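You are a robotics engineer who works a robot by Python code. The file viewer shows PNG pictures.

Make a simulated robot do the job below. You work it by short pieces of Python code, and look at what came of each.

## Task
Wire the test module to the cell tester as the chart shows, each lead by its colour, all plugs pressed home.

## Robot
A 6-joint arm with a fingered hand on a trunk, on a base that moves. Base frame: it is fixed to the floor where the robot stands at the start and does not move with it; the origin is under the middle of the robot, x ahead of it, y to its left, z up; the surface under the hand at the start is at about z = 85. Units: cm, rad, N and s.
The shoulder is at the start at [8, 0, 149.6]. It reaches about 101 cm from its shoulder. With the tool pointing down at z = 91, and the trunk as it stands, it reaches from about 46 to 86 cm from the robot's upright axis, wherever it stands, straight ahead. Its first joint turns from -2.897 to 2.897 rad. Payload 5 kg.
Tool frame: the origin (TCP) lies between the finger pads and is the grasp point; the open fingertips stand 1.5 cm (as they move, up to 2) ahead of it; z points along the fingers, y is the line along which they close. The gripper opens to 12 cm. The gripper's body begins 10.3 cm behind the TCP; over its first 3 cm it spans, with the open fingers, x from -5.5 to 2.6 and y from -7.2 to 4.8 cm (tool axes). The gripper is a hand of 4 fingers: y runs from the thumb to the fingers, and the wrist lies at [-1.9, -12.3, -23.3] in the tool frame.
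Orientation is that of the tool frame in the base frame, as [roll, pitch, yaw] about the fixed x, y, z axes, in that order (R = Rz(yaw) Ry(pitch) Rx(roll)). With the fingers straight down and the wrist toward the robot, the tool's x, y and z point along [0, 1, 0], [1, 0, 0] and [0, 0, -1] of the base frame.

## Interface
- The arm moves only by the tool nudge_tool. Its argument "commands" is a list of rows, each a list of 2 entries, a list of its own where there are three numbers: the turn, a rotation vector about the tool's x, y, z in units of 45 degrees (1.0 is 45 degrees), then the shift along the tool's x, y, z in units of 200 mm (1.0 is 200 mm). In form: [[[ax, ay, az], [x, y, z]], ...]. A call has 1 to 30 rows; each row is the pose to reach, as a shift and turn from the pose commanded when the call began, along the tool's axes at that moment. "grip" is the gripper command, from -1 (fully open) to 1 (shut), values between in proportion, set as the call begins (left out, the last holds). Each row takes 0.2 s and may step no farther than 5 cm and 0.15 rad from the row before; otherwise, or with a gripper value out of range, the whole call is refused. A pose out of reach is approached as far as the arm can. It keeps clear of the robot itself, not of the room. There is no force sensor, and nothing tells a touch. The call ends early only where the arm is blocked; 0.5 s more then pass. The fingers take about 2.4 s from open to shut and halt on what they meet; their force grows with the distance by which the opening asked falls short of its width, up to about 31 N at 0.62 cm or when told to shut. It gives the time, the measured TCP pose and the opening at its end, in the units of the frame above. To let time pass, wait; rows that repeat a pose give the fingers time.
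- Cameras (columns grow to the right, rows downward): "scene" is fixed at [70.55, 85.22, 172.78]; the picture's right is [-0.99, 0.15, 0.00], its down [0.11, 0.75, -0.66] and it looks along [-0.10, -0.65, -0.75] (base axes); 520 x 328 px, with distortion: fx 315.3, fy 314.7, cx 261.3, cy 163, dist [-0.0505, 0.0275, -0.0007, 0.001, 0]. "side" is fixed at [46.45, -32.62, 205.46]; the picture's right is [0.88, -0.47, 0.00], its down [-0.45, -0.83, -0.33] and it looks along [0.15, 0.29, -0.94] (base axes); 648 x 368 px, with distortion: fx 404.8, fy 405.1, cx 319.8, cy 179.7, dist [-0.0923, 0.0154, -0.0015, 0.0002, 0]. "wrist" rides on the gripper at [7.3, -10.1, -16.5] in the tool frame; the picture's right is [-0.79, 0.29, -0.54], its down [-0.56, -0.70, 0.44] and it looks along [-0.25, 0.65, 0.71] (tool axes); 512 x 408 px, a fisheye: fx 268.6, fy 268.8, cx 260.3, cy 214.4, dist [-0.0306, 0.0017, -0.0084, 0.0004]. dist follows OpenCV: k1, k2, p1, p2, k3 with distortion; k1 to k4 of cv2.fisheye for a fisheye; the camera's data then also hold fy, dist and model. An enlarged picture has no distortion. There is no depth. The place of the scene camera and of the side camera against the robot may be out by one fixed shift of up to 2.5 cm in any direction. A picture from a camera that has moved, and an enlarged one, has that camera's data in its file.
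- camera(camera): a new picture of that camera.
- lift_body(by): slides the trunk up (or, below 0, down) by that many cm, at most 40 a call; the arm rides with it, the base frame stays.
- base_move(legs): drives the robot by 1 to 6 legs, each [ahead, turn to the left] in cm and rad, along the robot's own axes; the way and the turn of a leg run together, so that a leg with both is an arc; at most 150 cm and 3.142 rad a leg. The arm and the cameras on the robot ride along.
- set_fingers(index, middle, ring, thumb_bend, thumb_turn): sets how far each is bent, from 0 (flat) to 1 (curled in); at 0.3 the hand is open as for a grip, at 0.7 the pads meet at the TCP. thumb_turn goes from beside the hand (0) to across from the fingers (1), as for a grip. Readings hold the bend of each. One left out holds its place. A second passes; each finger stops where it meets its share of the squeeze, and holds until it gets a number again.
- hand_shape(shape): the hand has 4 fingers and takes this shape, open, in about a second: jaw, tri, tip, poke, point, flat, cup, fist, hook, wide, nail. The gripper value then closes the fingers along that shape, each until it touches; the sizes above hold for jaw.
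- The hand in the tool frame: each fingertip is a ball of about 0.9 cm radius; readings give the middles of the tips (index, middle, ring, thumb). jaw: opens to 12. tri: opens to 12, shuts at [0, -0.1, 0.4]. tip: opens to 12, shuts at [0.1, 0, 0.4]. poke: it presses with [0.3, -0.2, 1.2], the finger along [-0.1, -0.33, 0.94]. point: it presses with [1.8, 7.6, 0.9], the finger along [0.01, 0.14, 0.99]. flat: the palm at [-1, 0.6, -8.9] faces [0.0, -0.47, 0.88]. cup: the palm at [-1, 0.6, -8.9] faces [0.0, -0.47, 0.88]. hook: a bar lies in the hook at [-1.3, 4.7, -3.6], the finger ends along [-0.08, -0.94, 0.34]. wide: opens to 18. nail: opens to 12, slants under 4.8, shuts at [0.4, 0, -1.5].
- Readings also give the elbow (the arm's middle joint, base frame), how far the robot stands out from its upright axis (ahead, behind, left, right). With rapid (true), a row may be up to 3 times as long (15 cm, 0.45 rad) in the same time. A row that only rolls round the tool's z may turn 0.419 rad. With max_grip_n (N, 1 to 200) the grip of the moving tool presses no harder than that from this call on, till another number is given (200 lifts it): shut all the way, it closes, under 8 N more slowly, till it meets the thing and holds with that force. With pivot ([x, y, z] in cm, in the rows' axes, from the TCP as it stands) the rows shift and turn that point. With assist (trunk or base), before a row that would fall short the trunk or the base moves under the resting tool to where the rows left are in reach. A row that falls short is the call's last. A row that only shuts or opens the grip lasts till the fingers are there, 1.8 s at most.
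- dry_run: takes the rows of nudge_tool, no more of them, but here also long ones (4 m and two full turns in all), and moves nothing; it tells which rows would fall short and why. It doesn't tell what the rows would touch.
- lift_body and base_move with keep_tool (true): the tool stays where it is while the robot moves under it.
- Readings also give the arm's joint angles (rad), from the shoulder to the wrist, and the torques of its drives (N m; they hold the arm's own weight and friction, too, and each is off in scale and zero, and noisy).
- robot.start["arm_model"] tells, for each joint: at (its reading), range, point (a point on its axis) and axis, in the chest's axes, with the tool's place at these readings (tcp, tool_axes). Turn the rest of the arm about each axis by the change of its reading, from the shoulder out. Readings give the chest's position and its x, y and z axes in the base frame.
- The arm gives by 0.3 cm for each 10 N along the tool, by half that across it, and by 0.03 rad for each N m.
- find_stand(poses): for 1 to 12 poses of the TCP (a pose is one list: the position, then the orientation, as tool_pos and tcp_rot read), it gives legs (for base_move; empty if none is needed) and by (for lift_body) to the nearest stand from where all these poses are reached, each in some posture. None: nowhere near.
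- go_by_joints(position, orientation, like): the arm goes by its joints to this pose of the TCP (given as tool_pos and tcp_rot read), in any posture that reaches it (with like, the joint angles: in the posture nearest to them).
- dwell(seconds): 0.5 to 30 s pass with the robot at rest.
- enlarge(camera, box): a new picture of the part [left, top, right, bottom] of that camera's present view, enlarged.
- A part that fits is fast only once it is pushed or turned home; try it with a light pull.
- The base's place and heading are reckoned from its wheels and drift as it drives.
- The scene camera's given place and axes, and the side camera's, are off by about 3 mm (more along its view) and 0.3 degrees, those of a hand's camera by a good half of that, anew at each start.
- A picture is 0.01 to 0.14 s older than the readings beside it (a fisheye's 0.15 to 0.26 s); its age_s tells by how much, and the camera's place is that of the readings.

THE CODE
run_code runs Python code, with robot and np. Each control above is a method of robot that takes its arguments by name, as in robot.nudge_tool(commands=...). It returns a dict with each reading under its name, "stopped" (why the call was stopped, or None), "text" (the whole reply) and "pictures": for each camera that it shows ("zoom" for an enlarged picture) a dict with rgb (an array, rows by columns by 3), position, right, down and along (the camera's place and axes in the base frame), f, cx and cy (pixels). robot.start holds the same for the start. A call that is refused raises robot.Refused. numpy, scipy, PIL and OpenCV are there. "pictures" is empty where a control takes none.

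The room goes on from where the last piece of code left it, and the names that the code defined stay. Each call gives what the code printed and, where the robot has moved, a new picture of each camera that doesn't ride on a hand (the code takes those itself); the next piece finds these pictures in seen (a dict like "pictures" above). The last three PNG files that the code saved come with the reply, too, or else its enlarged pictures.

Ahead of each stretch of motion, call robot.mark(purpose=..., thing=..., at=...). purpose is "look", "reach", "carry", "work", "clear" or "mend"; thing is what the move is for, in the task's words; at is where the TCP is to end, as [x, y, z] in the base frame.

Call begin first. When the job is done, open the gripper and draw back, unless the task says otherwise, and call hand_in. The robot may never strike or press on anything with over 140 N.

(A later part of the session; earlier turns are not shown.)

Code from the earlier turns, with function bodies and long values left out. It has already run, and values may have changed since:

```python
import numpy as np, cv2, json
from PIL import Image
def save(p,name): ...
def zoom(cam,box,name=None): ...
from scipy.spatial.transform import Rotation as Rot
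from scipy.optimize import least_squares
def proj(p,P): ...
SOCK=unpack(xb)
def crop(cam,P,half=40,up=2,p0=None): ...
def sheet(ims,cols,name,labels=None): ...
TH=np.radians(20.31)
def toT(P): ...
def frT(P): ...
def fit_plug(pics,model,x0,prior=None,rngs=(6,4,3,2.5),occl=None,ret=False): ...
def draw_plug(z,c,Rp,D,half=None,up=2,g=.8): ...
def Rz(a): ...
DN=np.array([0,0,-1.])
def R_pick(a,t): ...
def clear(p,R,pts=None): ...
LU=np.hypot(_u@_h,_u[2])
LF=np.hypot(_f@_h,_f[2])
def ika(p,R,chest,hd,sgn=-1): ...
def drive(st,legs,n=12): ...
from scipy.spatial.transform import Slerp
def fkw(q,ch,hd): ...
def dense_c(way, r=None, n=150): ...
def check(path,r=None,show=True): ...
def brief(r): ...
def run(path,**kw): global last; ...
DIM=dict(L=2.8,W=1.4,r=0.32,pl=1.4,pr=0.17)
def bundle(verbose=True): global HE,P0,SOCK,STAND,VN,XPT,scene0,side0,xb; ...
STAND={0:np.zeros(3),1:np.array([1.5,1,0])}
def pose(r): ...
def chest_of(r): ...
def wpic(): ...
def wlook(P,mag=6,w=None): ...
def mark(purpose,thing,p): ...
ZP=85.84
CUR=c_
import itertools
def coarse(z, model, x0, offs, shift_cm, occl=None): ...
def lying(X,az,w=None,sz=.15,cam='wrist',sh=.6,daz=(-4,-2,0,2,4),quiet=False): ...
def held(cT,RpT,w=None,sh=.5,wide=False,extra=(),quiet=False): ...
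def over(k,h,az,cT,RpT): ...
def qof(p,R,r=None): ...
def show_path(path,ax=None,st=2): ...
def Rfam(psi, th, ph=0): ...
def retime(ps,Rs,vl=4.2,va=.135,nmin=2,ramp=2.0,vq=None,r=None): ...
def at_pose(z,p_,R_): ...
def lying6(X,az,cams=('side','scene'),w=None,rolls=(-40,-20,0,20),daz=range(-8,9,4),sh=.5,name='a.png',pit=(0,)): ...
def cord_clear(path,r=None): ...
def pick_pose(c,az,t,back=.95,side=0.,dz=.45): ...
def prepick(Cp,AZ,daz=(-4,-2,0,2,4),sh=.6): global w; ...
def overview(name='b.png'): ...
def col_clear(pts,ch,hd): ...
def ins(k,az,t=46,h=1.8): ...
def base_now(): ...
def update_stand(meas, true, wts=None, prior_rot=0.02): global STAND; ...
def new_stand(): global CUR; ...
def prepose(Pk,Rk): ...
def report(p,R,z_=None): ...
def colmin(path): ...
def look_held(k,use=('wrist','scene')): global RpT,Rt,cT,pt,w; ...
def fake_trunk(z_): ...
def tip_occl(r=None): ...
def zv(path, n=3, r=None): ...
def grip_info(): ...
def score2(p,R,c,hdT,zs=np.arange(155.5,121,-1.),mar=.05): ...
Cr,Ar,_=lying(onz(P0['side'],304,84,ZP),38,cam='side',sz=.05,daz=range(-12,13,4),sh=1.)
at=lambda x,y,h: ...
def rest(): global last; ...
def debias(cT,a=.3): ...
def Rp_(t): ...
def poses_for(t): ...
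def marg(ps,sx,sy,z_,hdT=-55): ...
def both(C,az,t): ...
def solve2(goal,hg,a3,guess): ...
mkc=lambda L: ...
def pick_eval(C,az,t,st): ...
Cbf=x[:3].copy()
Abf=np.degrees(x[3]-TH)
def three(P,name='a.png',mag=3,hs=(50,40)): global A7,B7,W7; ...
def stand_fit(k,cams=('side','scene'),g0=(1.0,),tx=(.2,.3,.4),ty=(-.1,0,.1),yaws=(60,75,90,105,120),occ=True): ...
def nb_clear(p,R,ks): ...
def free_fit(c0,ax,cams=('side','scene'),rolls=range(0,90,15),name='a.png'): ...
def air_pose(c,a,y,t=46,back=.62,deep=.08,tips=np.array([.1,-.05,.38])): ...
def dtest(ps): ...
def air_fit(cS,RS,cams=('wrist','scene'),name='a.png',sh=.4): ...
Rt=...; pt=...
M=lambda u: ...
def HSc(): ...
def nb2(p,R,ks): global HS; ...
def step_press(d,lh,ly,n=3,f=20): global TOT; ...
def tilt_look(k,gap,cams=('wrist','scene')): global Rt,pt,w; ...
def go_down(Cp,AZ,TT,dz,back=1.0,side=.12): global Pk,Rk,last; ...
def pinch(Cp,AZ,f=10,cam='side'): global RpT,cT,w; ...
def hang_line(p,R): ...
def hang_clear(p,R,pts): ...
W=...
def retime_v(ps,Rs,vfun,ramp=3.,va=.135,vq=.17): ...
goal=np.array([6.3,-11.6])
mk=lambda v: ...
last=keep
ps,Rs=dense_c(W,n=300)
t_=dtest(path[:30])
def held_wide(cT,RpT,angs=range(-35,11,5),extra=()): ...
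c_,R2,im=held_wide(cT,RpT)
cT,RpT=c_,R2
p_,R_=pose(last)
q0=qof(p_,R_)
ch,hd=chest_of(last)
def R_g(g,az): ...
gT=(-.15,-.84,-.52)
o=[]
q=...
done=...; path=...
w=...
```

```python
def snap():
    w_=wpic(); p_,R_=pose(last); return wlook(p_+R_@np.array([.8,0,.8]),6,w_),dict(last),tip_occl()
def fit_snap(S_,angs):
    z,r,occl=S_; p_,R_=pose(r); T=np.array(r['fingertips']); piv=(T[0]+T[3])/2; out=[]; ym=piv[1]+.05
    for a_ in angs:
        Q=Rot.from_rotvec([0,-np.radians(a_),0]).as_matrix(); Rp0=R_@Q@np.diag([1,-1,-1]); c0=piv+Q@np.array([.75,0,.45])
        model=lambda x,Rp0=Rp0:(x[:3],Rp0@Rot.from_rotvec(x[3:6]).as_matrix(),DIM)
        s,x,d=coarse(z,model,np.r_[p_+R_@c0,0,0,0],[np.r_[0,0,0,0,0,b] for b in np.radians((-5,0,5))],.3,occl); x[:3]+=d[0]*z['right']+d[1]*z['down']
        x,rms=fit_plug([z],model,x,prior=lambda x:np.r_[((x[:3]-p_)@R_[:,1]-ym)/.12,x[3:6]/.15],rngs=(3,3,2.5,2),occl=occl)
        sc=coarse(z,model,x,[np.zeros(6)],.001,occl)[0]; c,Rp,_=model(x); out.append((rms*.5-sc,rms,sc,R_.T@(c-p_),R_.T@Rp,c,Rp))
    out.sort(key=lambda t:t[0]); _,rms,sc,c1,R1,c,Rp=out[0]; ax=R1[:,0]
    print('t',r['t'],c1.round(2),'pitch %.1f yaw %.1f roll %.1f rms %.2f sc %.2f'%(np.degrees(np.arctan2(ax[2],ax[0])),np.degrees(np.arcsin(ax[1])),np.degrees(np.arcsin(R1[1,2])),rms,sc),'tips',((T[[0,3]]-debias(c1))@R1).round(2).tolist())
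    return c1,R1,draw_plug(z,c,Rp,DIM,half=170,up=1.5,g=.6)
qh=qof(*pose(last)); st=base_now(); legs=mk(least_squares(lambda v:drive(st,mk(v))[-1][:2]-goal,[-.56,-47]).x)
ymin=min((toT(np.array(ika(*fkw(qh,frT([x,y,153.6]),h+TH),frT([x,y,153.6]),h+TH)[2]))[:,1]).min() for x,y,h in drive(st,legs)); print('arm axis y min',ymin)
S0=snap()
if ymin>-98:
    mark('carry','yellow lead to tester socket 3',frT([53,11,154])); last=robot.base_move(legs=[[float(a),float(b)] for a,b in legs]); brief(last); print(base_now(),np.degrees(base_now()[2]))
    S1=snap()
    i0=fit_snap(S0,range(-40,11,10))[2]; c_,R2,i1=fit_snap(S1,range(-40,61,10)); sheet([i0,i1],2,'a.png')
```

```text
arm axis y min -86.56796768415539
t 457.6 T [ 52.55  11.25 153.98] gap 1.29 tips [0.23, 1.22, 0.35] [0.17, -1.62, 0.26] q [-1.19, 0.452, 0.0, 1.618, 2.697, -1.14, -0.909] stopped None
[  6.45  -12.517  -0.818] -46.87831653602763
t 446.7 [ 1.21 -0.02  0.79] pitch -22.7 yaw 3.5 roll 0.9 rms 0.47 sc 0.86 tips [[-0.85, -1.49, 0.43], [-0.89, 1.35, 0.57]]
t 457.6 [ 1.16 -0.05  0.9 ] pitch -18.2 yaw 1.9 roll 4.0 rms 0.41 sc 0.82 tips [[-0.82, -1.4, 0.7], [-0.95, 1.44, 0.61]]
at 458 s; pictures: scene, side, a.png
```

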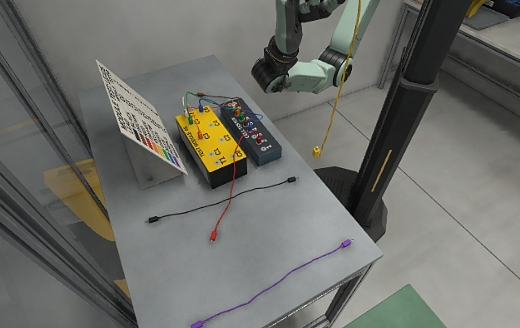

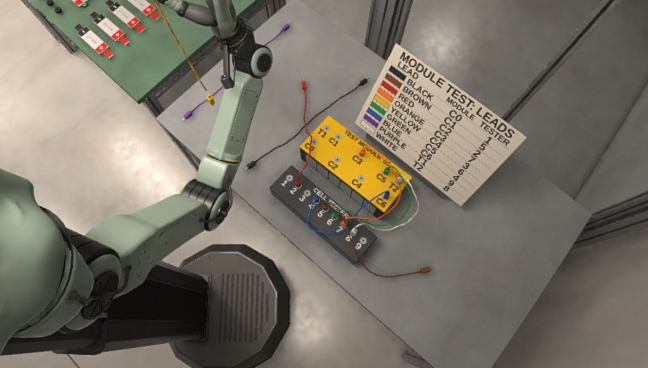

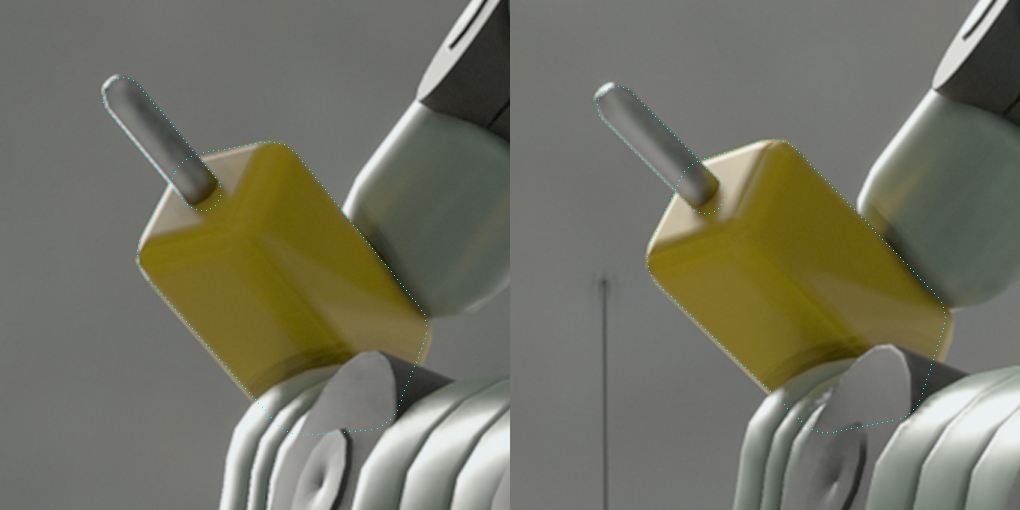

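```python
cT,RpT=debias(c_),R2; new_stand(); print(LU,LF)
ZTR=145.; rf=fake_trunk(ZTR); chA,hdA=chest_of(rf); qs0=qof(*pose(rf),rf)
WP=[(64,9.5,141),(67.5,8.5,135.5),(60,7.3,129),(52,6,120),(48,8.5,111.5),(48.5,15,103.5),(53,20,95.5),(58.5,22,89.6)]
Pf=frT((62.5,23,86.75)); cand=[]
for i,P in enumerate(WP):
    o=[]
    for psi,th,ph in itertools.product(range(-60,151,15),range(-45,46,15),range(-105,16,15) if i<5 else (-30,-15,0,15)):
        R=Rfam(psi,th,ph); q,m,pts=ika(frT(P),R,chA,hdA)
        if m<.15: continue
        ax=toT(R@RpT[:,0]); pen=0
        if i>=5: az=np.degrees(np.arctan2(ax[1],ax[0])); pen=(np.radians(az-(100,60,40)[i-5])**2+ax[2]**2)*(.1,.4,1.5)[i-5]
        o.append((q,pen,psi,th,ph,pts))
    cand.append(o)
fin=[]
for az,t in itertools.product((25,35,45,55),(-30,-20,-10)):
    R=R_pick(az,t); q,m,pts=ika(Pf,R,chA,hdA)
    if m>.12: fin.append((q,np.radians(az-30)**2*.5+np.radians(t+25)**2,az-90,t,0,pts))
cand.append(fin); print([len(c) for c in cand])
Ps=[toT(pose(rf)[0])]+[np.array(P,float) for P in WP]+[toT(Pf)]; Qp=np.array([qs0]); cost=np.zeros(1); back=[]
for i,c in enumerate(cand):
    Q=np.array([t[0] for t in c]); D=((Q[:,None]-Qp[None])**2).sum(2)/np.linalg.norm(Ps[i+1]-Ps[i])*10+cost[None]; j=D.argmin(1); back.append(j); cost=D.min(1)+np.array([t[1] for t in c]); Qp=Q
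j=cost.argmin(); sel=[]
for i in range(len(cand)-1,-1,-1): sel.insert(0,cand[i][j]); j=back[i][j]
for P,t in zip(Ps[1:],sel):
    R=Rfam(*t[2:5]); print(P.round(1),t[2:5],t[0].round(2),'col %.1f'%col_clear(t[5],chA,hdA),clear(frT(P),R,t[5]),'hang %.1f'%hang_clear(frT(P),R,t[5])[0],toT(R@RpT[:,0]).round(2))
```

```text
40.89288559147596 34.20353409901937
[438, 482, 400, 338, 360, 210, 304, 306, 0]
Traceback (most recent call last):
  File "code288", line 21, in <module>
    Q=np.array([t[0] for t in c]); D=((Q[:,None]-Qp[None])**2).sum(2)/np.linalg.norm(Ps[i+1]-Ps[i])*10+cost[None]; j=D.argmin(1); back.append(j); cost=D.min(1)+np.array([t[1] for t in c]); Qp=Q
                                       ~~~~~~~~~^~~~~~~~~
ValueError: operands could not be broadcast together with shapes (0,1) (1,306,7)
at 458 s; pictures: none, as the robot has not moved
```

```python
for P in ((62.5,23,86.75),(59,22,86.75)):
  for z_ in (145,140,135,130):
    c=np.r_[chA[:2],z_]; print(P,z_,{az:[t for t in (-30,-20,-10,0) if ika(frT(P),R_pick(az,t),c,hdA)[1]>.12] for az in (20,35,50,65)})
for z_ in (145,140,135):
    print(z_,[score2(*v,base_now()[:2],np.degrees(base_now()[2]),zs=[z_]) for v in (pick_pose(frT([61,22,ZP]),35,46),ins('3',180,44),pick_pose(frT([66,8,ZP]),30,46),ins('C4',100,44),pick_pose(Cr,Ar,46),ins('C2',105,44),pick_pose(Cbf,Abf,38),ins('C1',110,38))])
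```

```text
(62.5, 23, 86.75) 145 {20: [], 35: [], 50: [0], 65: [-10, 0]}
(62.5, 23, 86.75) 140 {20: [], 35: [0], 50: [-10, 0], 65: [-20, -10, 0]}
(62.5, 23, 86.75) 135 {20: [], 35: [-10, 0], 50: [-10, 0], 65: [-20, -10, 0]}
(62.5, 23, 86.75) 130 {20: [], 35: [], 50: [0], 65: [-20, -10, 0]}
(59, 22, 86.75) 145 {20: [], 35: [0], 50: [-10, 0], 65: [-20, -10, 0]}
(59, 22, 86.75) 140 {20: [0], 35: [-10, 0], 50: [-10, 0], 65: [-20, -10, 0]}
(59, 22, 86.75) 135 {20: [], 35: [], 50: [0], 65: [-30, -20, -10, 0]}
(59, 22, 86.75) 130 {20: [], 35: [], 50: [], 65: [0]}
145 ['145-145', '145-145', '145-145', '145-145', '145-145', '145-145', '145-145', '145-145']
140 ['140-140', '140-140', '140-140', '140-140', '140-140', '140-140', '140-140', '140-140']
135 ['135-135', '135-135', '135-135', '135-135', '135-135', '135-135', '135-135', '135-135']
at 458 s; pictures: none, as the robot has not moved
```

```python
ZTR=142.; rf=fake_trunk(ZTR); chA,hdA=chest_of(rf); qs0=qof(*pose(rf),rf)
WP=[(65,9.7,140.5),(71.5,9,135.5),(63,7.6,129),(53.5,6,120),(47.5,8,111.5),(47,14,103.5),(50.5,18,95.5),(55,19.8,89.8)]
Pf=frT((58,21.3,86.8)); cand=[]
for i,P in enumerate(WP):
    o=[]
    for psi,th,ph in itertools.product(range(-60,151,15),range(-45,46,15),range(-105,16,15) if i<5 else (-30,-15,0,15)):
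        R=Rfam(psi,th,ph); q,m,pts=ika(frT(P),R,chA,hdA)
        if m<.15: continue
        ax=toT(R@RpT[:,0]); pen=0
        if i>=5: az=np.degrees(np.arctan2(ax[1],ax[0])); pen=(np.radians(az-(100,70,55)[i-5])**2+ax[2]**2)*(.1,.4,1.5)[i-5]
        o.append((q,pen,psi,th,ph,pts))
    cand.append(o)
fin=[]
for az,t in itertools.product((45,50,55,60),(-20,-15,-10)):
    R=R_pick(az,t); q,m,pts=ika(Pf,R,chA,hdA)
    if m>.1: fin.append((q,np.radians(az-30)**2*.5+np.radians(t+25)**2*2,az-90,t,0,pts))
cand.append(fin); print([len(c) for c in cand])
Ps=[toT(pose(rf)[0])]+[np.array(P,float) for P in WP]+[toT(Pf)]; Qp=np.array([qs0]); cost=np.zeros(1); back=[]
for i,c in enumerate(cand):
    Q=np.array([t[0] for t in c]); D=((Q[:,None]-Qp[None])**2).sum(2)/np.linalg.norm(Ps[i+1]-Ps[i])*10+cost[None]; j=D.argmin(1); back.append(j); cost=D.min(1)+np.array([t[1] for t in c]); Qp=Q
j=cost.argmin(); sel=[]
for i in range(len(cand)-1,-1,-1): sel.insert(0,cand[i][j]); j=back[i][j]
for P,t in zip(Ps[1:],sel):
    R=Rfam(*t[2:5]); print(P.round(1),t[2:5],t[0].round(2),'col %.1f'%col_clear(t[5],chA,hdA),clear(frT(P),R,t[5]),'hang %.1f'%hang_clear(frT(P),R,t[5])[0],toT(R@RpT[:,0]).round(2))
ps,Rs=dense_c([(frT(P),Rfam(*t[2:5])) for P,t in zip(Ps[1:],sel)],r=rf,n=400); keep=last; last=rf
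pathL=retime_v(ps,Rs,lambda P:np.interp(P[2],[87,91,100,140],[1.2,2.4,3.2,3.]),va=.14,vq=.19); check(pathL); print(colmin(pathL)); cord_clear(pathL); last=keep
```

```text
[451, 481, 431, 344, 333, 184, 264, 321, 11]
[ 65.    9.7 140.5] (120, 30, -105) [-0.95  0.58  0.    1.52  2.2  -1.09 -0.52] col 11.9 {'table': 34.3, 'mod': 24.6, 'tes': 29.9, 'chart': 24.7, 'arm': 14.0} hang 8.0 [-0.58 -0.69  0.43]
[ 71.5   9.  135.5] (105, 45, -90) [-0.87  0.64  0.    1.46  1.84 -1.13 -0.27] col 12.9 {'table': 35.7, 'mod': 26.1, 'tes': 31.9, 'chart': 23.1, 'arm': 15.0} hang 8.9 [-0.54 -0.47  0.7 ]
[ 63.    7.6 129. ] (90, 45, -60) [-0.81  0.55  0.    1.72  1.59 -1.45 -0.09] col 12.7 {'table': 38.6, 'mod': 29.0, 'tes': 33.4, 'chart': 29.2, 'arm': 14.4} hang 10.6 [-0.54 -0.25  0.8 ]
[ 53.5   6.  120. ] (60, 45, -30) [-0.8   0.31  0.    2.16  1.23 -1.66  0.17] col 10.7 {'table': 33.6, 'mod': 27.5, 'tes': 30.8, 'chart': 36.6, 'arm': 15.7} hang 11.7 [-0.47  0.12  0.87]
[ 47.5   8.  111.5] (30, 45, 0) [-0.96  0.15  0.    2.32  0.88 -1.8   0.41] col 8.9 {'table': 25.9, 'mod': 22.7, 'tes': 24.4, 'chart': 38.6, 'arm': 18.0} hang 12.2 [-0.2   0.41  0.89]
[ 47.   14.  103.5] (15, 30, 15) [-1.29  0.18  0.    2.21  0.4  -1.84  0.53] col 8.0 {'table': 17.4, 'mod': 22.2, 'tes': 23.7, 'chart': 39.8, 'arm': 18.1} hang 13.3 [-0.06  0.68  0.73]
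[50.5 18.  95.5] (-15, 15, 15) [-1.59  0.22  0.    1.97 -0.2  -1.77  1.  ] col 6.9 {'table': 9.4, 'mod': 21.7, 'tes': 22.5, 'chart': 39.4, 'arm': 18.7} hang 14.2 [0.33 0.78 0.53]
[55.  19.8 89.8] (-30, 0, 15) [-1.63  0.44  0.    1.49 -0.39 -1.83  1.22] col 6.6 {'table': 3.7, 'mod': 22.2, 'tes': 23.5, 'chart': 37.9, 'arm': 17.7} hang 14.7 [0.57 0.77 0.29]
[58.  21.3 86.8] (-30, -10, 0) [-1.74  0.59  0.    1.09 -0.67 -1.71  1.29] col 5.4 {'table': 1.4, 'mod': 25.7, 'tes': 26.9, 'chart': 39.1, 'arm': 18.6} hang 15.1 [0.52 0.84 0.14]
rows 35 joint margin 0.17 at 22 max dq 0.16 {'table': 1.4, 'mod': 21.7, 'tes': 22.5, 'chart': 22.7, 'arm': 13.3} q end [-1.74  0.59  0.    1.09 -0.67 -1.71  1.29]
5.4
at 458 s; pictures: none, as the robot has not moved
```

```python
mark('mend','set the yellow lead down to pinch it anew',Pf); last=robot.lift_body(by=float(ZTR-chest_of(last)[0][2])); brief(last)
ps=[pose(last)[0]]+list(ps[1:]); Rs=[pose(last)[1]]+list(Rs[1:])
pathL=retime_v(ps[::4]+[ps[-1]],Rs[::4]+[Rs[-1]],lambda P:np.interp(P[2],[87,91,100,140],[1.4,2.8,3.7,3.6]),va=.148,vq=.22,ramp=2.5); print(len(pathL))
t_=dtest(pathL[:30]); print(t_)
if t_.startswith('every'):
    run(pathL,grip=1,max_grip_n=8); print(last['joint torques']); rest()
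    S1=snap(); save(S1[0],'b.png'); save(zoom('side',[180,10,350,180]),'a.png'); save(zoom('scene',[220,170,390,300]),'c.png')
```

```text
t 459.6 T [ 52.55  11.29 142.8 ] gap 1.31 tips [0.23, 1.22, 0.35] [0.17, -1.62, 0.26] q [-1.19, 0.454, 0.0, 1.62, 2.697, -1.138, -0.909] stopped None
31
every row is in reach
t 466.8 T [57.9  21.28 86.66] gap 1.22 tips [0.26, 1.28, 0.5] [0.21, -1.59, 0.34] q [-1.735, 0.59, 0.0, 1.087, -0.668, -1.714, 1.297] stopped None
  err [-0.1  -0.02 -0.14] [ 0.001  0.001 -0.003]
[0.79, 22.43, -0.74, 9.38, -0.82, 0.2, 0.2]
at 467 s; pictures: scene, side, b.png, a.png, c.png
```

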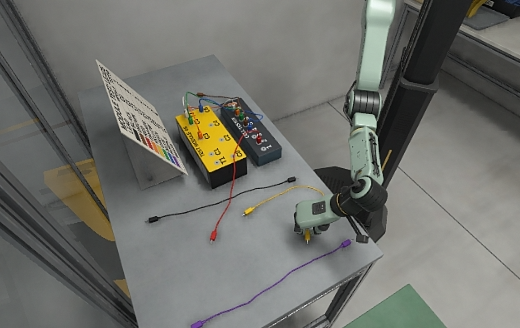

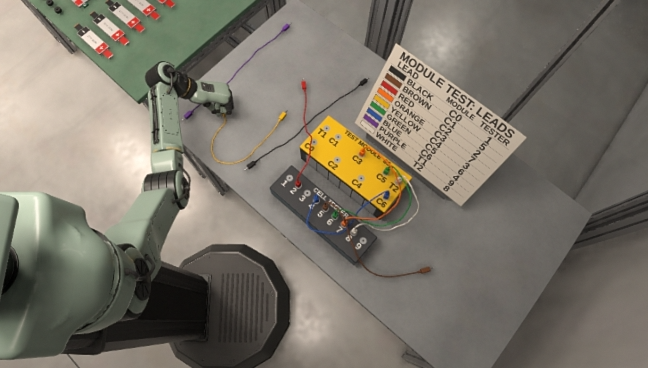

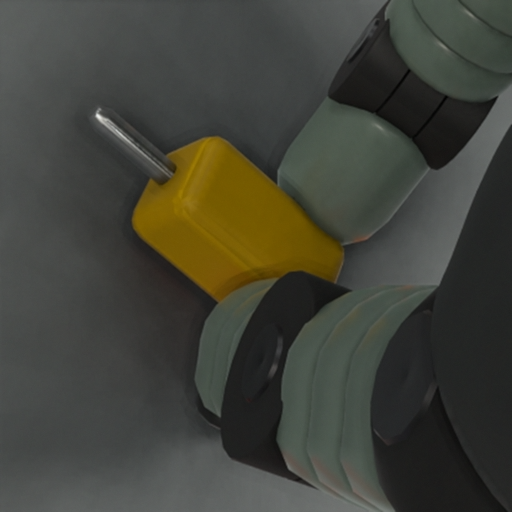

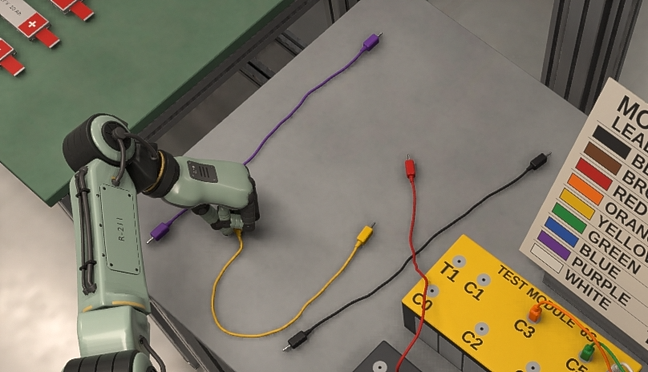

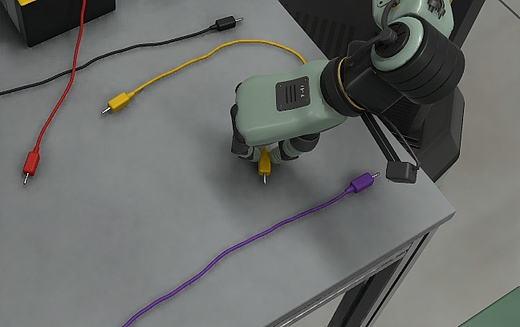

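```python
c_,R2,im=fit_snap(S1,range(-30,11,10)); p_,R_=pose(last); Hc=p_+R_@debias(c_); ax=toT(R_@R2[:,0]); Haz=np.degrees(np.arctan2(ax[1],ax[0])); print(toT(Hc),Haz,ax); Hc[2]=ZP
Pk,Rk=pick_pose(Hc,Haz-4,46); pre=prepose(Pk,Rk); sl=Slerp([0,1],Rot.from_matrix([R_,Rk]))
path=retime(*dense_c([(p_+[0,0,1.7],sl(.12).as_matrix()),(pre,Rk)]),vl=1.5,va=.14,ramp=2); check(path); t_=dtest(path); print(t_)
if t_.startswith('every'):
    mark('mend','pinch the yellow plug anew',Pk); run([(p_,R_)]*2+path,grip=.55,max_grip_n=8); rest(); print(last['joint torques'])
    Cp,AZ=prepick(Hc,Haz,daz=range(-24,13,4),sh=1.2); save(zoom('side',[180,60,320,180]),'b.png')
```

```text
t 467.3 [ 1.2  -0.18  0.72] pitch -15.1 yaw 0.0 roll 4.5 rms 0.57 sc 0.84 tips [[-0.95, -1.6, 0.47], [-1.06, 1.32, 0.21]]
[58.2   22.454 85.931] 59.76403019562983 [0.502 0.86  0.09 ]
rows 10 joint margin 0.29 at 1 max dq 0.14 {'table': 1.5, 'mod': 20.7, 'tes': 19.8, 'chart': 37.6, 'arm': 14.8} q end [-1.72  0.03  0.    1.71 -0.71 -1.03  1.92]
every row is in reach
t 471.0 T [56.9  20.28 88.93] gap 2.61 tips [0.1, 2.22, 0.48] [0.06, -2.43, 0.33] q [-1.71, 0.031, 0.0, 1.719, -0.698, -1.028, 1.904] stopped None
  err [ 0.13 -0.08  0.11] [-0.001 -0.     0.008]
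[0.09, 13.04, -0.5, 11.05, -0.96, 1.04, 0.08]
lying T [58.39 22.11 85.79] az 63.6 rms 0.93 score 0.78
at 471 s; pictures: scene, side, a.png, b.png
```

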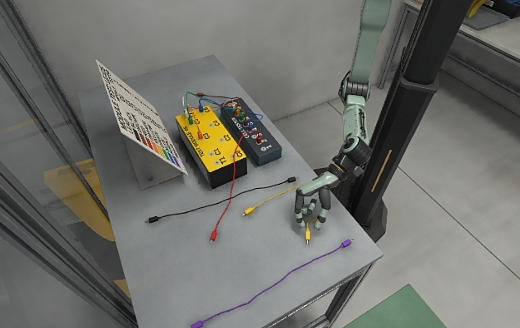

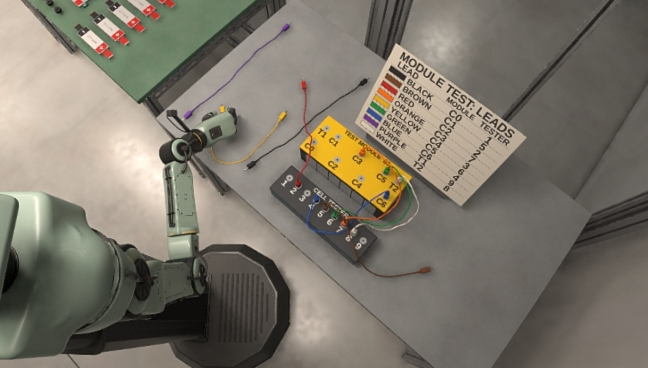

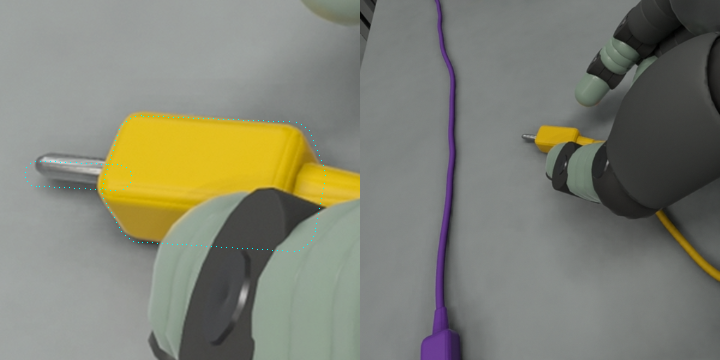

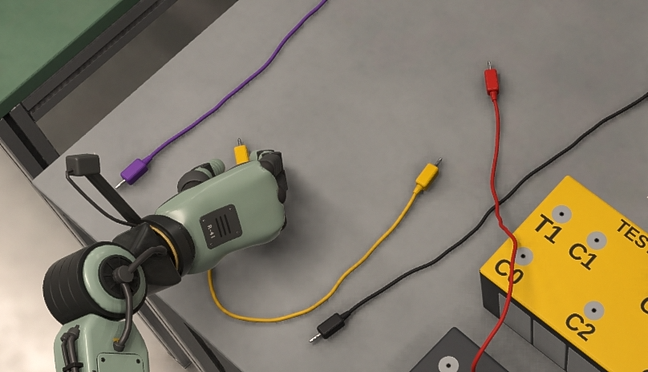

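```python
w=wpic(); im=cv2.resize(w['rgb'],None,fx=2,fy=2,interpolation=cv2.INTER_CUBIC); M=[];T_=[]
for k,az in (('purple_n',181),('purple_f',0)):
    u=proj(w,XPT[k])[0]; print(k,u.round(1)); cv2.circle(im,(int(u[0]*2),int(u[1]*2)),3,(255,0,255),-1)
Image.fromarray(im).save('b.png')
x=lying6(Cp,62,cams=('wrist',),w=w,rolls=(-20,-10,0,10,20),daz=range(-8,9,4),name='a.png'); Hw=x.copy()
x=lying6(Cp,62,cams=('scene','side'),rolls=(-20,0,20),sh=2.5,name='c.png'); Hf=x.copy()
```

```text
purple_n [179.2 397.8]
purple_f [162.8 138.4]
  T [58.32 22.15 85.93] az 56.8 pitch 7.3 roll -0.3 rms 0.63 sc 0.81
  T [58.32 22.15 85.93] az 56.8 pitch 7.3 roll -0.3 rms 0.63 sc 0.81
  T [58.32 22.15 85.93] az 56.8 pitch 7.3 roll -0.2 rms 0.63 sc 0.81
  T [58.46 21.58 85.96] az 55.7 pitch 3.2 roll 4.4 rms 0.65 sc 0.75
  T [58.46 21.58 85.96] az 55.7 pitch 3.2 roll 4.5 rms 0.65 sc 0.75
  T [58.45 21.58 85.95] az 54.8 pitch -5.9 roll 4.6 rms 0.66 sc 0.74
at 471 s; pictures: b.png, a.png, c.png
```

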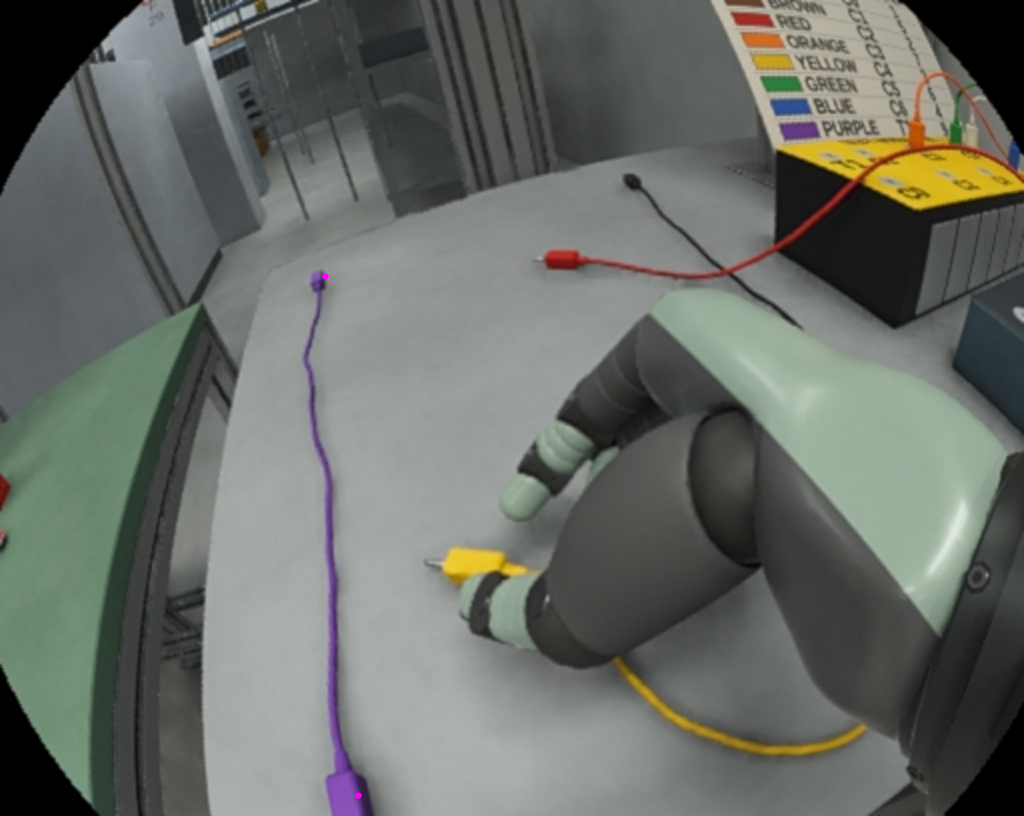

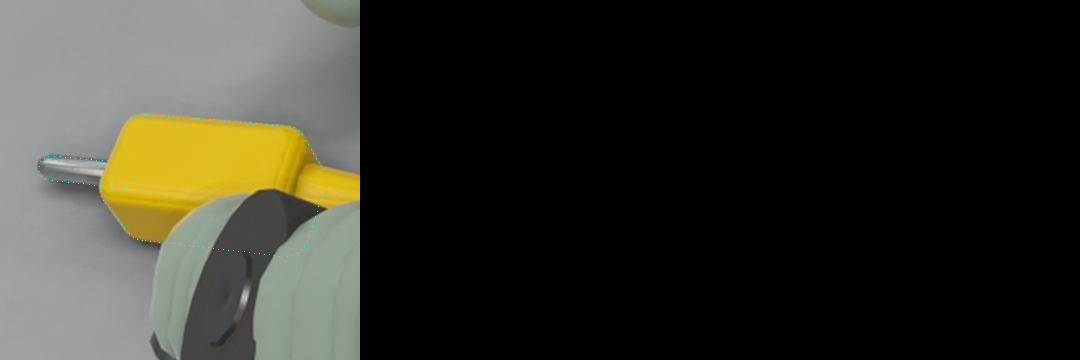

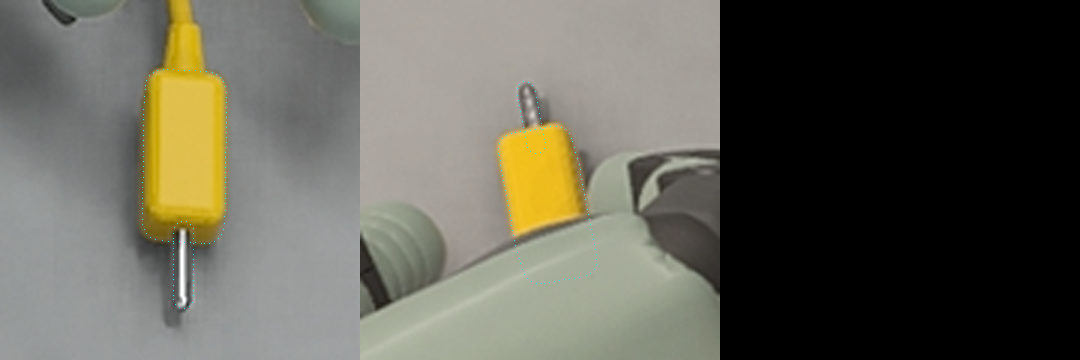

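```python
M=[Hw[:3].copy()]; T_=[Hf[:3].copy()]
c,a_,_=lying(Cr+frT([0,.5,0]),Ar,w,sz=.02,sh=1.2,daz=range(-8,9,4)); M.append(c); T_.append(Cr)
old=STAND[CUR].copy(); p_old=pose(last); update_stand(M,T_); p_new=pose(last)
Cp=p_new[0]+p_new[1]@p_old[1].T@(Hw[:3]-p_old[0]); AZ=np.degrees(Hw[3]-TH+STAND[CUR][2]-old[2]); print(toT(Cp),AZ,base_now())
Cp[2]=ZP; go_down(Cp,AZ,45,.45,back=.95)
```

```text
lying T [83.87  8.74 85.82] az 44.4 rms 0.81 score 0.87
stand 7 [ 1.083  1.053 -0.006] resid [ 0.01 -0.   -0.01  0.  ] dz [-0.03 -0.01]
[58.467 21.576 85.933] 55.893921243323895 [  6.052 -12.371  -0.835]
t 472.8 T [58.09 20.73 86.48] gap 2.65 tips [0.1, 2.22, 0.48] [0.17, -2.42, 0.41] q [-1.702, 0.068, 0.0, 1.611, -0.71, -0.974, 1.932] stopped None
  err [0.06 0.   0.19] [ 0.002 -0.002 -0.004]
  tq [0.33, 12.15, -0.62, 9.28, -0.64, 0.55, -0.1]
at 473 s; pictures: scene, side, 2169_zoom.png
```

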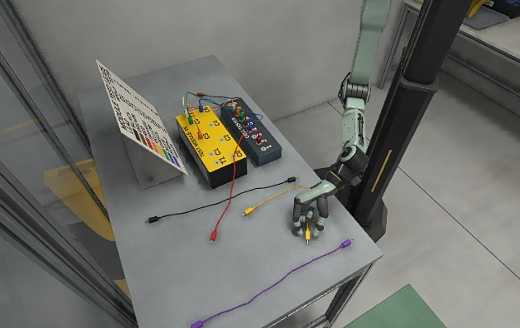

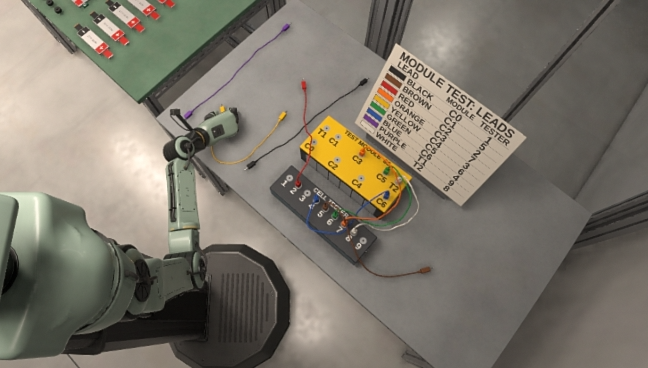

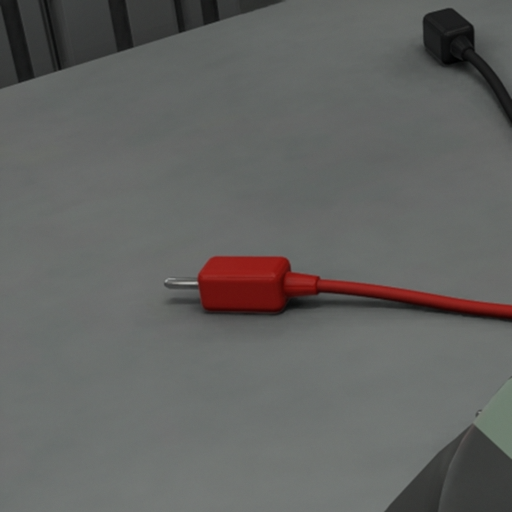

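```python
pinch(Cp+[0,0,.08],AZ,cam='scene'); S1=snap(); c_,R2,im=fit_snap(S1,(40,48,56)); Image.fromarray(im).save('b.png')
```

```text
t 474.3 T [58.06 20.78 86.37] gap 1.18 tips [0.2, 1.24, 0.39] [0.17, -1.51, 0.26] q [-1.703, 0.068, 0.0, 1.609, -0.712, -0.976, 1.934] stopped None
  tq [0.67, 12.04, -0.6, 9.58, -0.89, 0.49, -0.06]
held c [ 0.25 -0.01  1.29] pitch 53.1 yaw -1.7 roll 0.7 rms 0.60 score 0.76
tips in plug frame [[-0.66, -1.37, 0.29], [-0.7, 1.38, 0.31]]
t 474.3 [ 0.26 -0.01  1.31] pitch 53.3 yaw -1.4 roll 0.9 rms 0.59 sc 0.79 tips [[-0.66, -1.37, 0.3], [-0.72, 1.39, 0.31]]
at 474 s; pictures: scene, side, a.png, b.png
```

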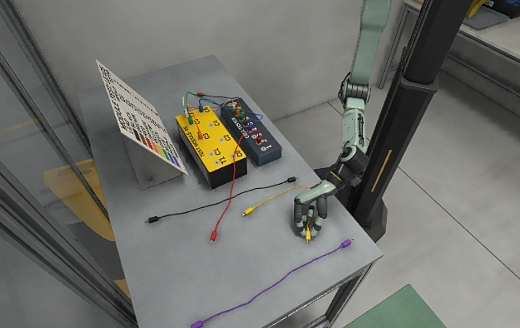

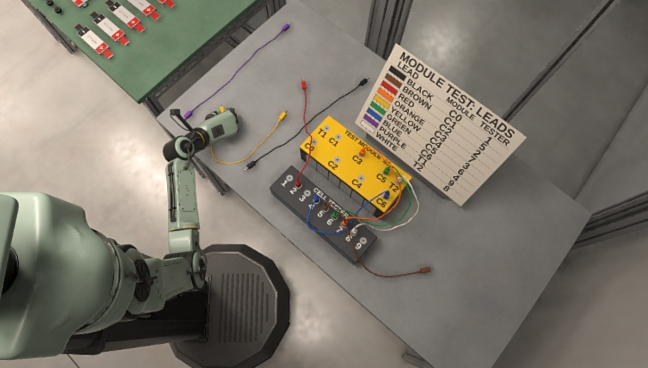

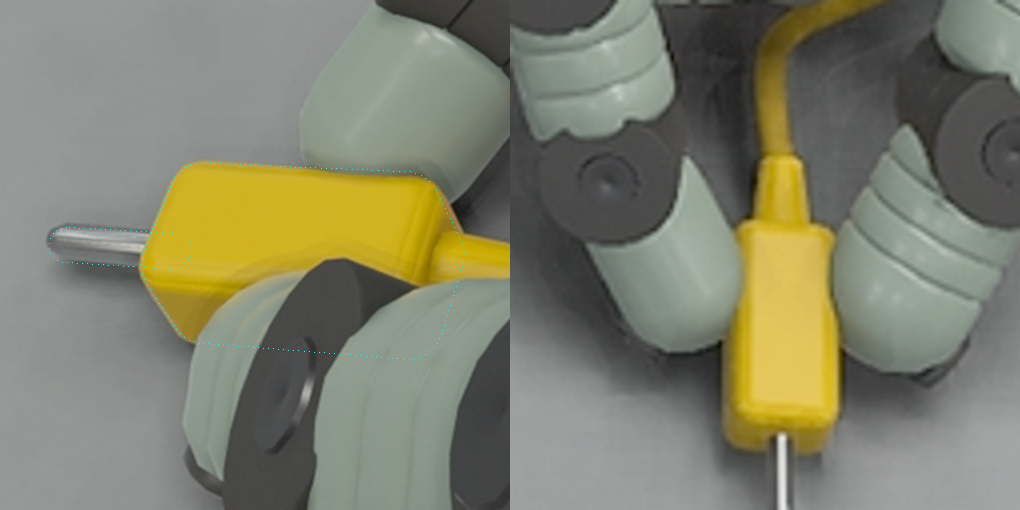

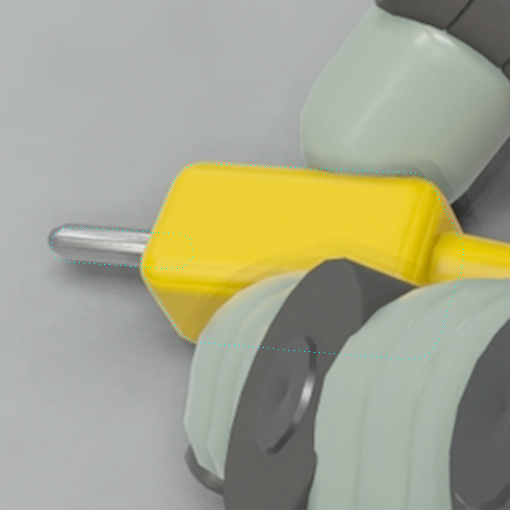

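```python
cT,RpT=debias(c_),R2; ch,hd=chest_of(last); p_,R_=pose(last)
def dp_path(WP,pref,Rend,pend,wt=1.,psis=range(-120,131,10),ths=range(-50,51,10),phs=(-40,-30,-20,-10,0,10,20),R0=None,mar=.15):
    cand=[]; ch,hd=chest_of(last)
    for P,(a,b) in zip(WP,pref):
        o=[]
        for psi,th,ph in itertools.product(psis,ths,phs):
            if abs(psi-a)>35 or abs(th-b)>35: continue
            q,m,pts=ika(frT(P),Rfam(psi,th,ph),ch,hd)
            if m>mar and col_clear(pts,ch,hd)>2: o.append((q,wt*(np.radians(psi-a)**2+np.radians(th-b)**2+.5*np.radians(ph)**2),psi,th,ph))
        cand.append(o)
    cand.append([(qof(pend,Rend),0)]); Ps=[toT(pose(last)[0])]+[np.array(P,float) for P in WP]+[toT(pend)]; Qp=np.array([qof(*pose(last))]); cost=np.zeros(1); back=[]
    for i,c in enumerate(cand):
        Q=np.array([t[0] for t in c]); D=((Q[:,None]-Qp[None])**2).sum(2)/np.linalg.norm(Ps[i+1]-Ps[i])*10+cost[None]; j=D.argmin(1); back.append(j); cost=D.min(1)+np.array([t[1] for t in c]); Qp=Q
    j=0; sel=[]
    for i in range(len(cand)-1,-1,-1): sel.insert(0,cand[i][j]); j=back[i][j]
    for P,t in zip(WP,sel): print('  ',P,t[2:],t[0].round(2))
    return [(frT(P),Rfam(*t[2:])) for P,t in zip(WP,sel)]
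for lean in (176,180,184,188): print(lean,nb2(*over('3',-1.4,lean,cT,RpT),['2','4']))
pe,Re=over('3',1.8,182,cT,RpT); print(report(pe,Re)); pa=pe+frT((-.3,.6,5.2))
V=dp_path([(55.5,18.3,93),(49,12,102),(47.5,2,107),(50,-10,106)],[(-25,40),(10,30),(50,10),(80,-15)],Re,pa)
ps,Rs=dense_c([(p_+[0,0,1.8],R_)]+V+[(pa,Re),(pe,Re)],n=300); path=retime(ps,Rs,vl=3.6,va=.148,vq=.24,ramp=2.5); check(path); cord_clear(path); print(colmin(path),dtest(path[:30])); show_path(path,RpT[:,0],3)
```

```text
176 {'2': 0.15, '4': 0.46}
180 {'2': 0.26, '4': 0.36}
184 {'2': 0.39, '4': 0.28}
188 {'2': 0.48, '4': 0.2}
q [-0.38 -0.    0.    2.14  0.91 -1.79 -1.9 ] m 0.22 col 8.1 {'table': 11.1, 'mod': 8.8, 'tes': 5.3, 'chart': 28.7, 'arm': 19.6}{'blue': 1.0, 'white': 14.2, 'green': 7.2, 'orange': 10.6, 'brown': 4.1}
   (55.5, 18.3, 93) (-20, 40, 0) [-1.59 -0.    0.    1.93 -0.35 -1.08  1.37]
   (49, 12, 102) (10, 40, 0) [-1.23 -0.06  0.    2.28  0.38 -1.38  0.56]
   (47.5, 2, 107) (50, 20, -20) [-0.84 -0.02  0.    2.39  0.87 -1.66 -0.26]
   (50, -10, 106) (70, -20, -20) [-0.54 -0.02  0.    2.4   1.01 -1.79 -1.16]
rows 24 joint margin 0.12 at 20 max dq 0.24 {'table': 1.5, 'mod': 8.8, 'tes': 5.3, 'chart': 28.7, 'arm': 13.0} q end [-0.38 -0.    0.    2.14  0.91 -1.79 -1.9 ]
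  cord blue [31, 31, 30, 30, 29, 28, 26, 25, 24, 23, 22, 21, 21, 21, 21, 19, 17, 14, 11, 8, 5, 3, 1, 1]
6.7 every row is in reach
   [58.1 20.8 87.1] [ 0.54  0.83 -0.14] z [ 0.4   0.58 -0.71]
   [55.4 18.2 93.1] [ 0.3   0.92 -0.23] z [ 0.22  0.61 -0.77]
   [ 49.8  13.5 100.5] [-0.08  0.97 -0.23] z [-0.04  0.64 -0.77]
   [ 48.    7.4 105.2] [-0.35  0.87 -0.35] z [-0.09  0.55 -0.83]
   [ 47.5   0.8 107. ] [-0.46  0.69 -0.57] z [ 0.01  0.44 -0.9 ]
   [ 48.8  -5.7 106.5] [-0.33  0.47 -0.82] z [ 0.26  0.28 -0.92]
   [ 51.5 -13.8 105.2] [-0.14  0.22 -0.97] z [ 0.48  0.14 -0.87]
   [ 54.3 -20.   99.5] [ 0.  0. -1.] z [ 0.6   0.04 -0.8 ]
   [ 54.4 -20.1  96.6] [ 0.  0. -1.] z [ 0.6   0.04 -0.8 ]
at 474 s; pictures: scene, side
```

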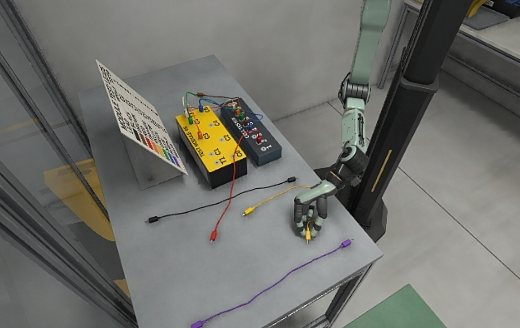

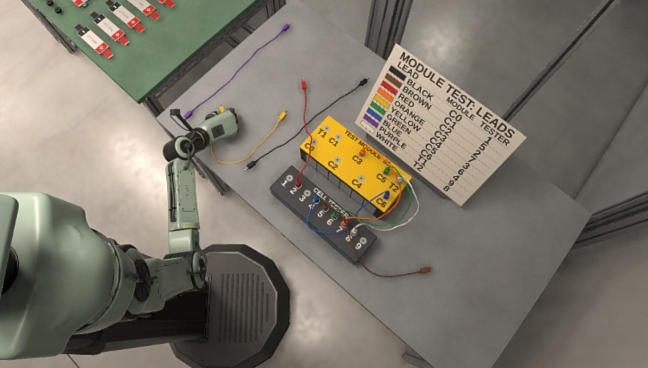

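```python
mark('carry','yellow lead to tester socket 3',pe); run([(p_,R_)]+path,grip=1,max_grip_n=13); rest()
S1=snap(); c_,R2,im=fit_snap(S1,(30,38,46,54)); cT,RpT=debias(c_),R2
look_held('3',('wrist','scene')); grip_info(); overview('b.png')
```

```text
t 479.8 T [ 54.45 -20.21  96.72] gap 0.92 tips [0.22, 1.3, 0.5] [0.31, -1.46, 0.3] q [-0.386, -0.002, 0.0, 2.138, 0.902, -1.796, -1.89] stopped None
  err [ 0.02 -0.06  0.07] [-0.003  0.002  0.   ]
t 480.3 [ 0.3  -0.08  1.19] pitch 50.0 yaw -0.9 roll 2.8 rms 0.35 sc 0.74 tips [[-0.48, -1.5, 0.22], [-0.53, 1.27, 0.28]]
locate dT [-0.09  0.23 -0.03] [0. 0. 0.] {'C2': 0.0, '3': 0.0}
refit c [ 0.37 -0.22  0.94] moved [-0.03 -0.   -0.01] pitch 49.9 yaw -0.7 rms 0.38 score 0.74
multi c [ 0.37 -0.2   0.98] pitch 50.5 yaw -0.5 roll 2.1 rms 0.56 key err []
tip - socket (T) [-0.3   0.14  1.93] axis [-0.055  0.012 -0.998]
model: wrist tip [174. 229.] side back [758. 202.] scene tip ball [1257.  316.]
tips in plug frame [[-0.47, -1.49, 0.25], [-0.55, 1.28, 0.34]]
at 480 s; pictures: scene, side, a.png, b.png
```

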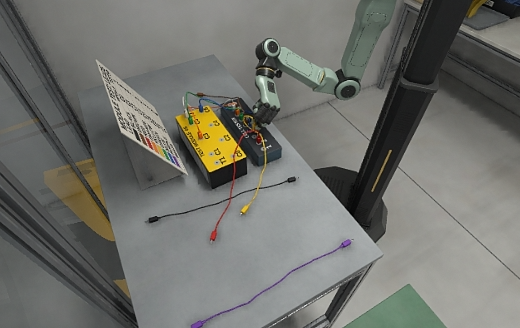

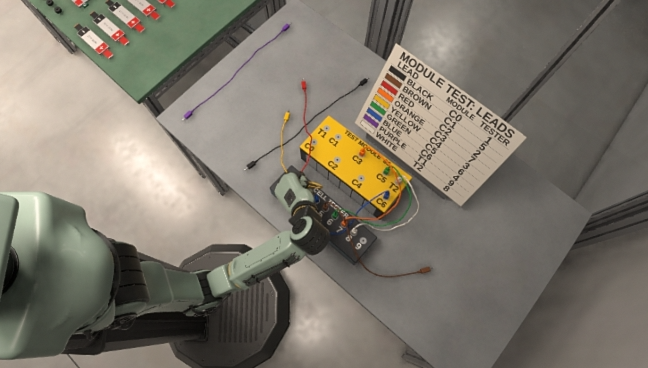

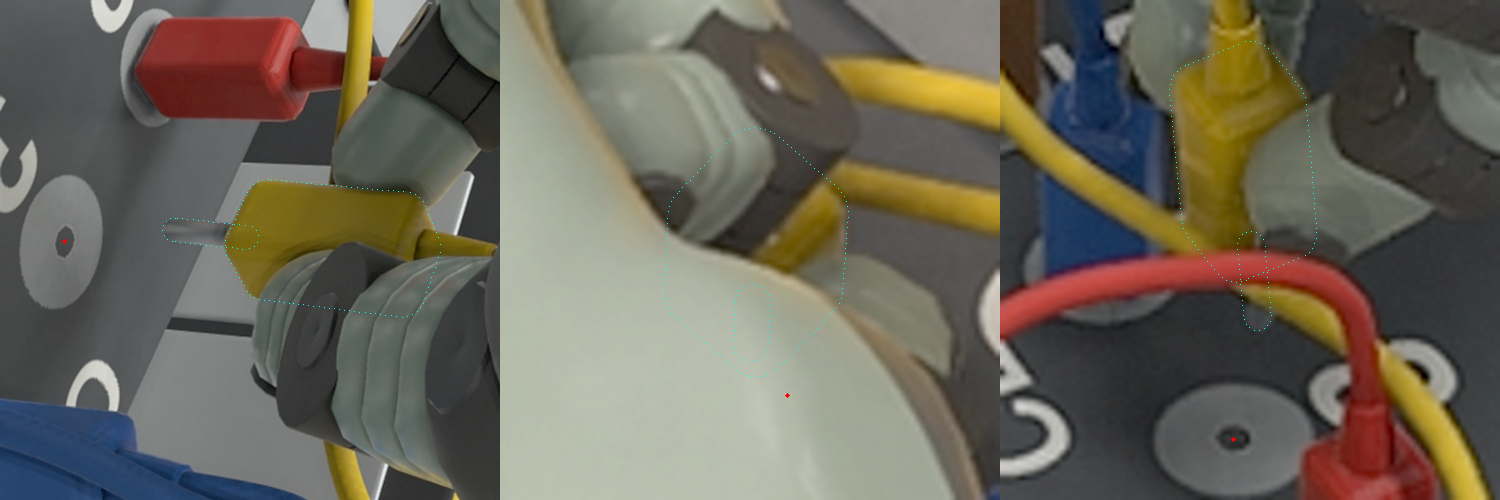

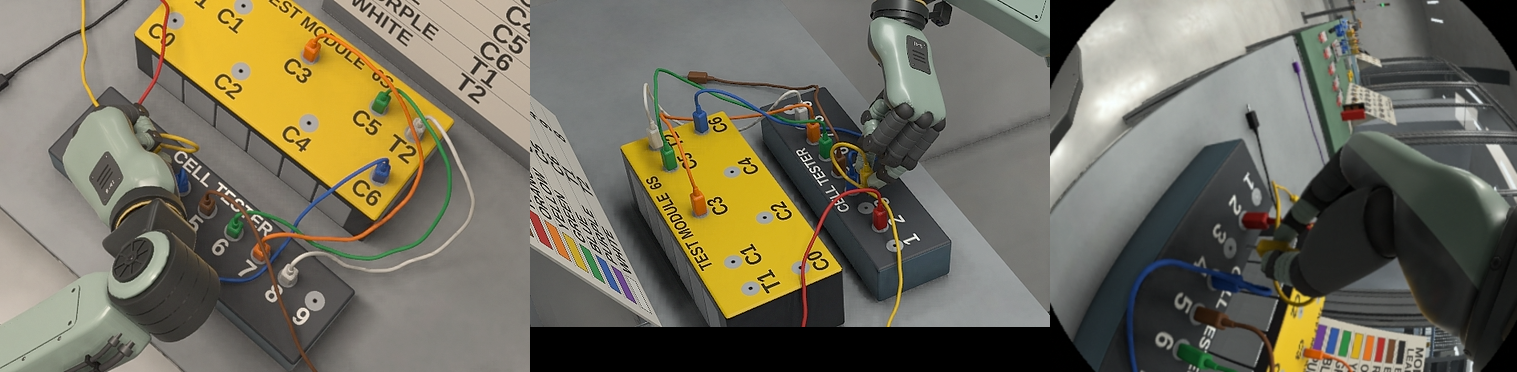

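```python
P=SOCK['3']+[0,0,4]; p_,R_=pose(last); W7=at_pose(wlook(p_+R_@Rt.T@(P-pt),3,w),pt,Rt); B7=crop('scene',P,100,3); A7=crop('side',P,150,2)
for q,n in ((W7,'a.png'),(B7,'b.png'),(A7,'c.png')): Image.fromarray((255*(q['rgb']/255.)**.6).astype(np.uint8)).save(n)
```

```text
at 480 s; pictures: a.png, b.png, c.png
```

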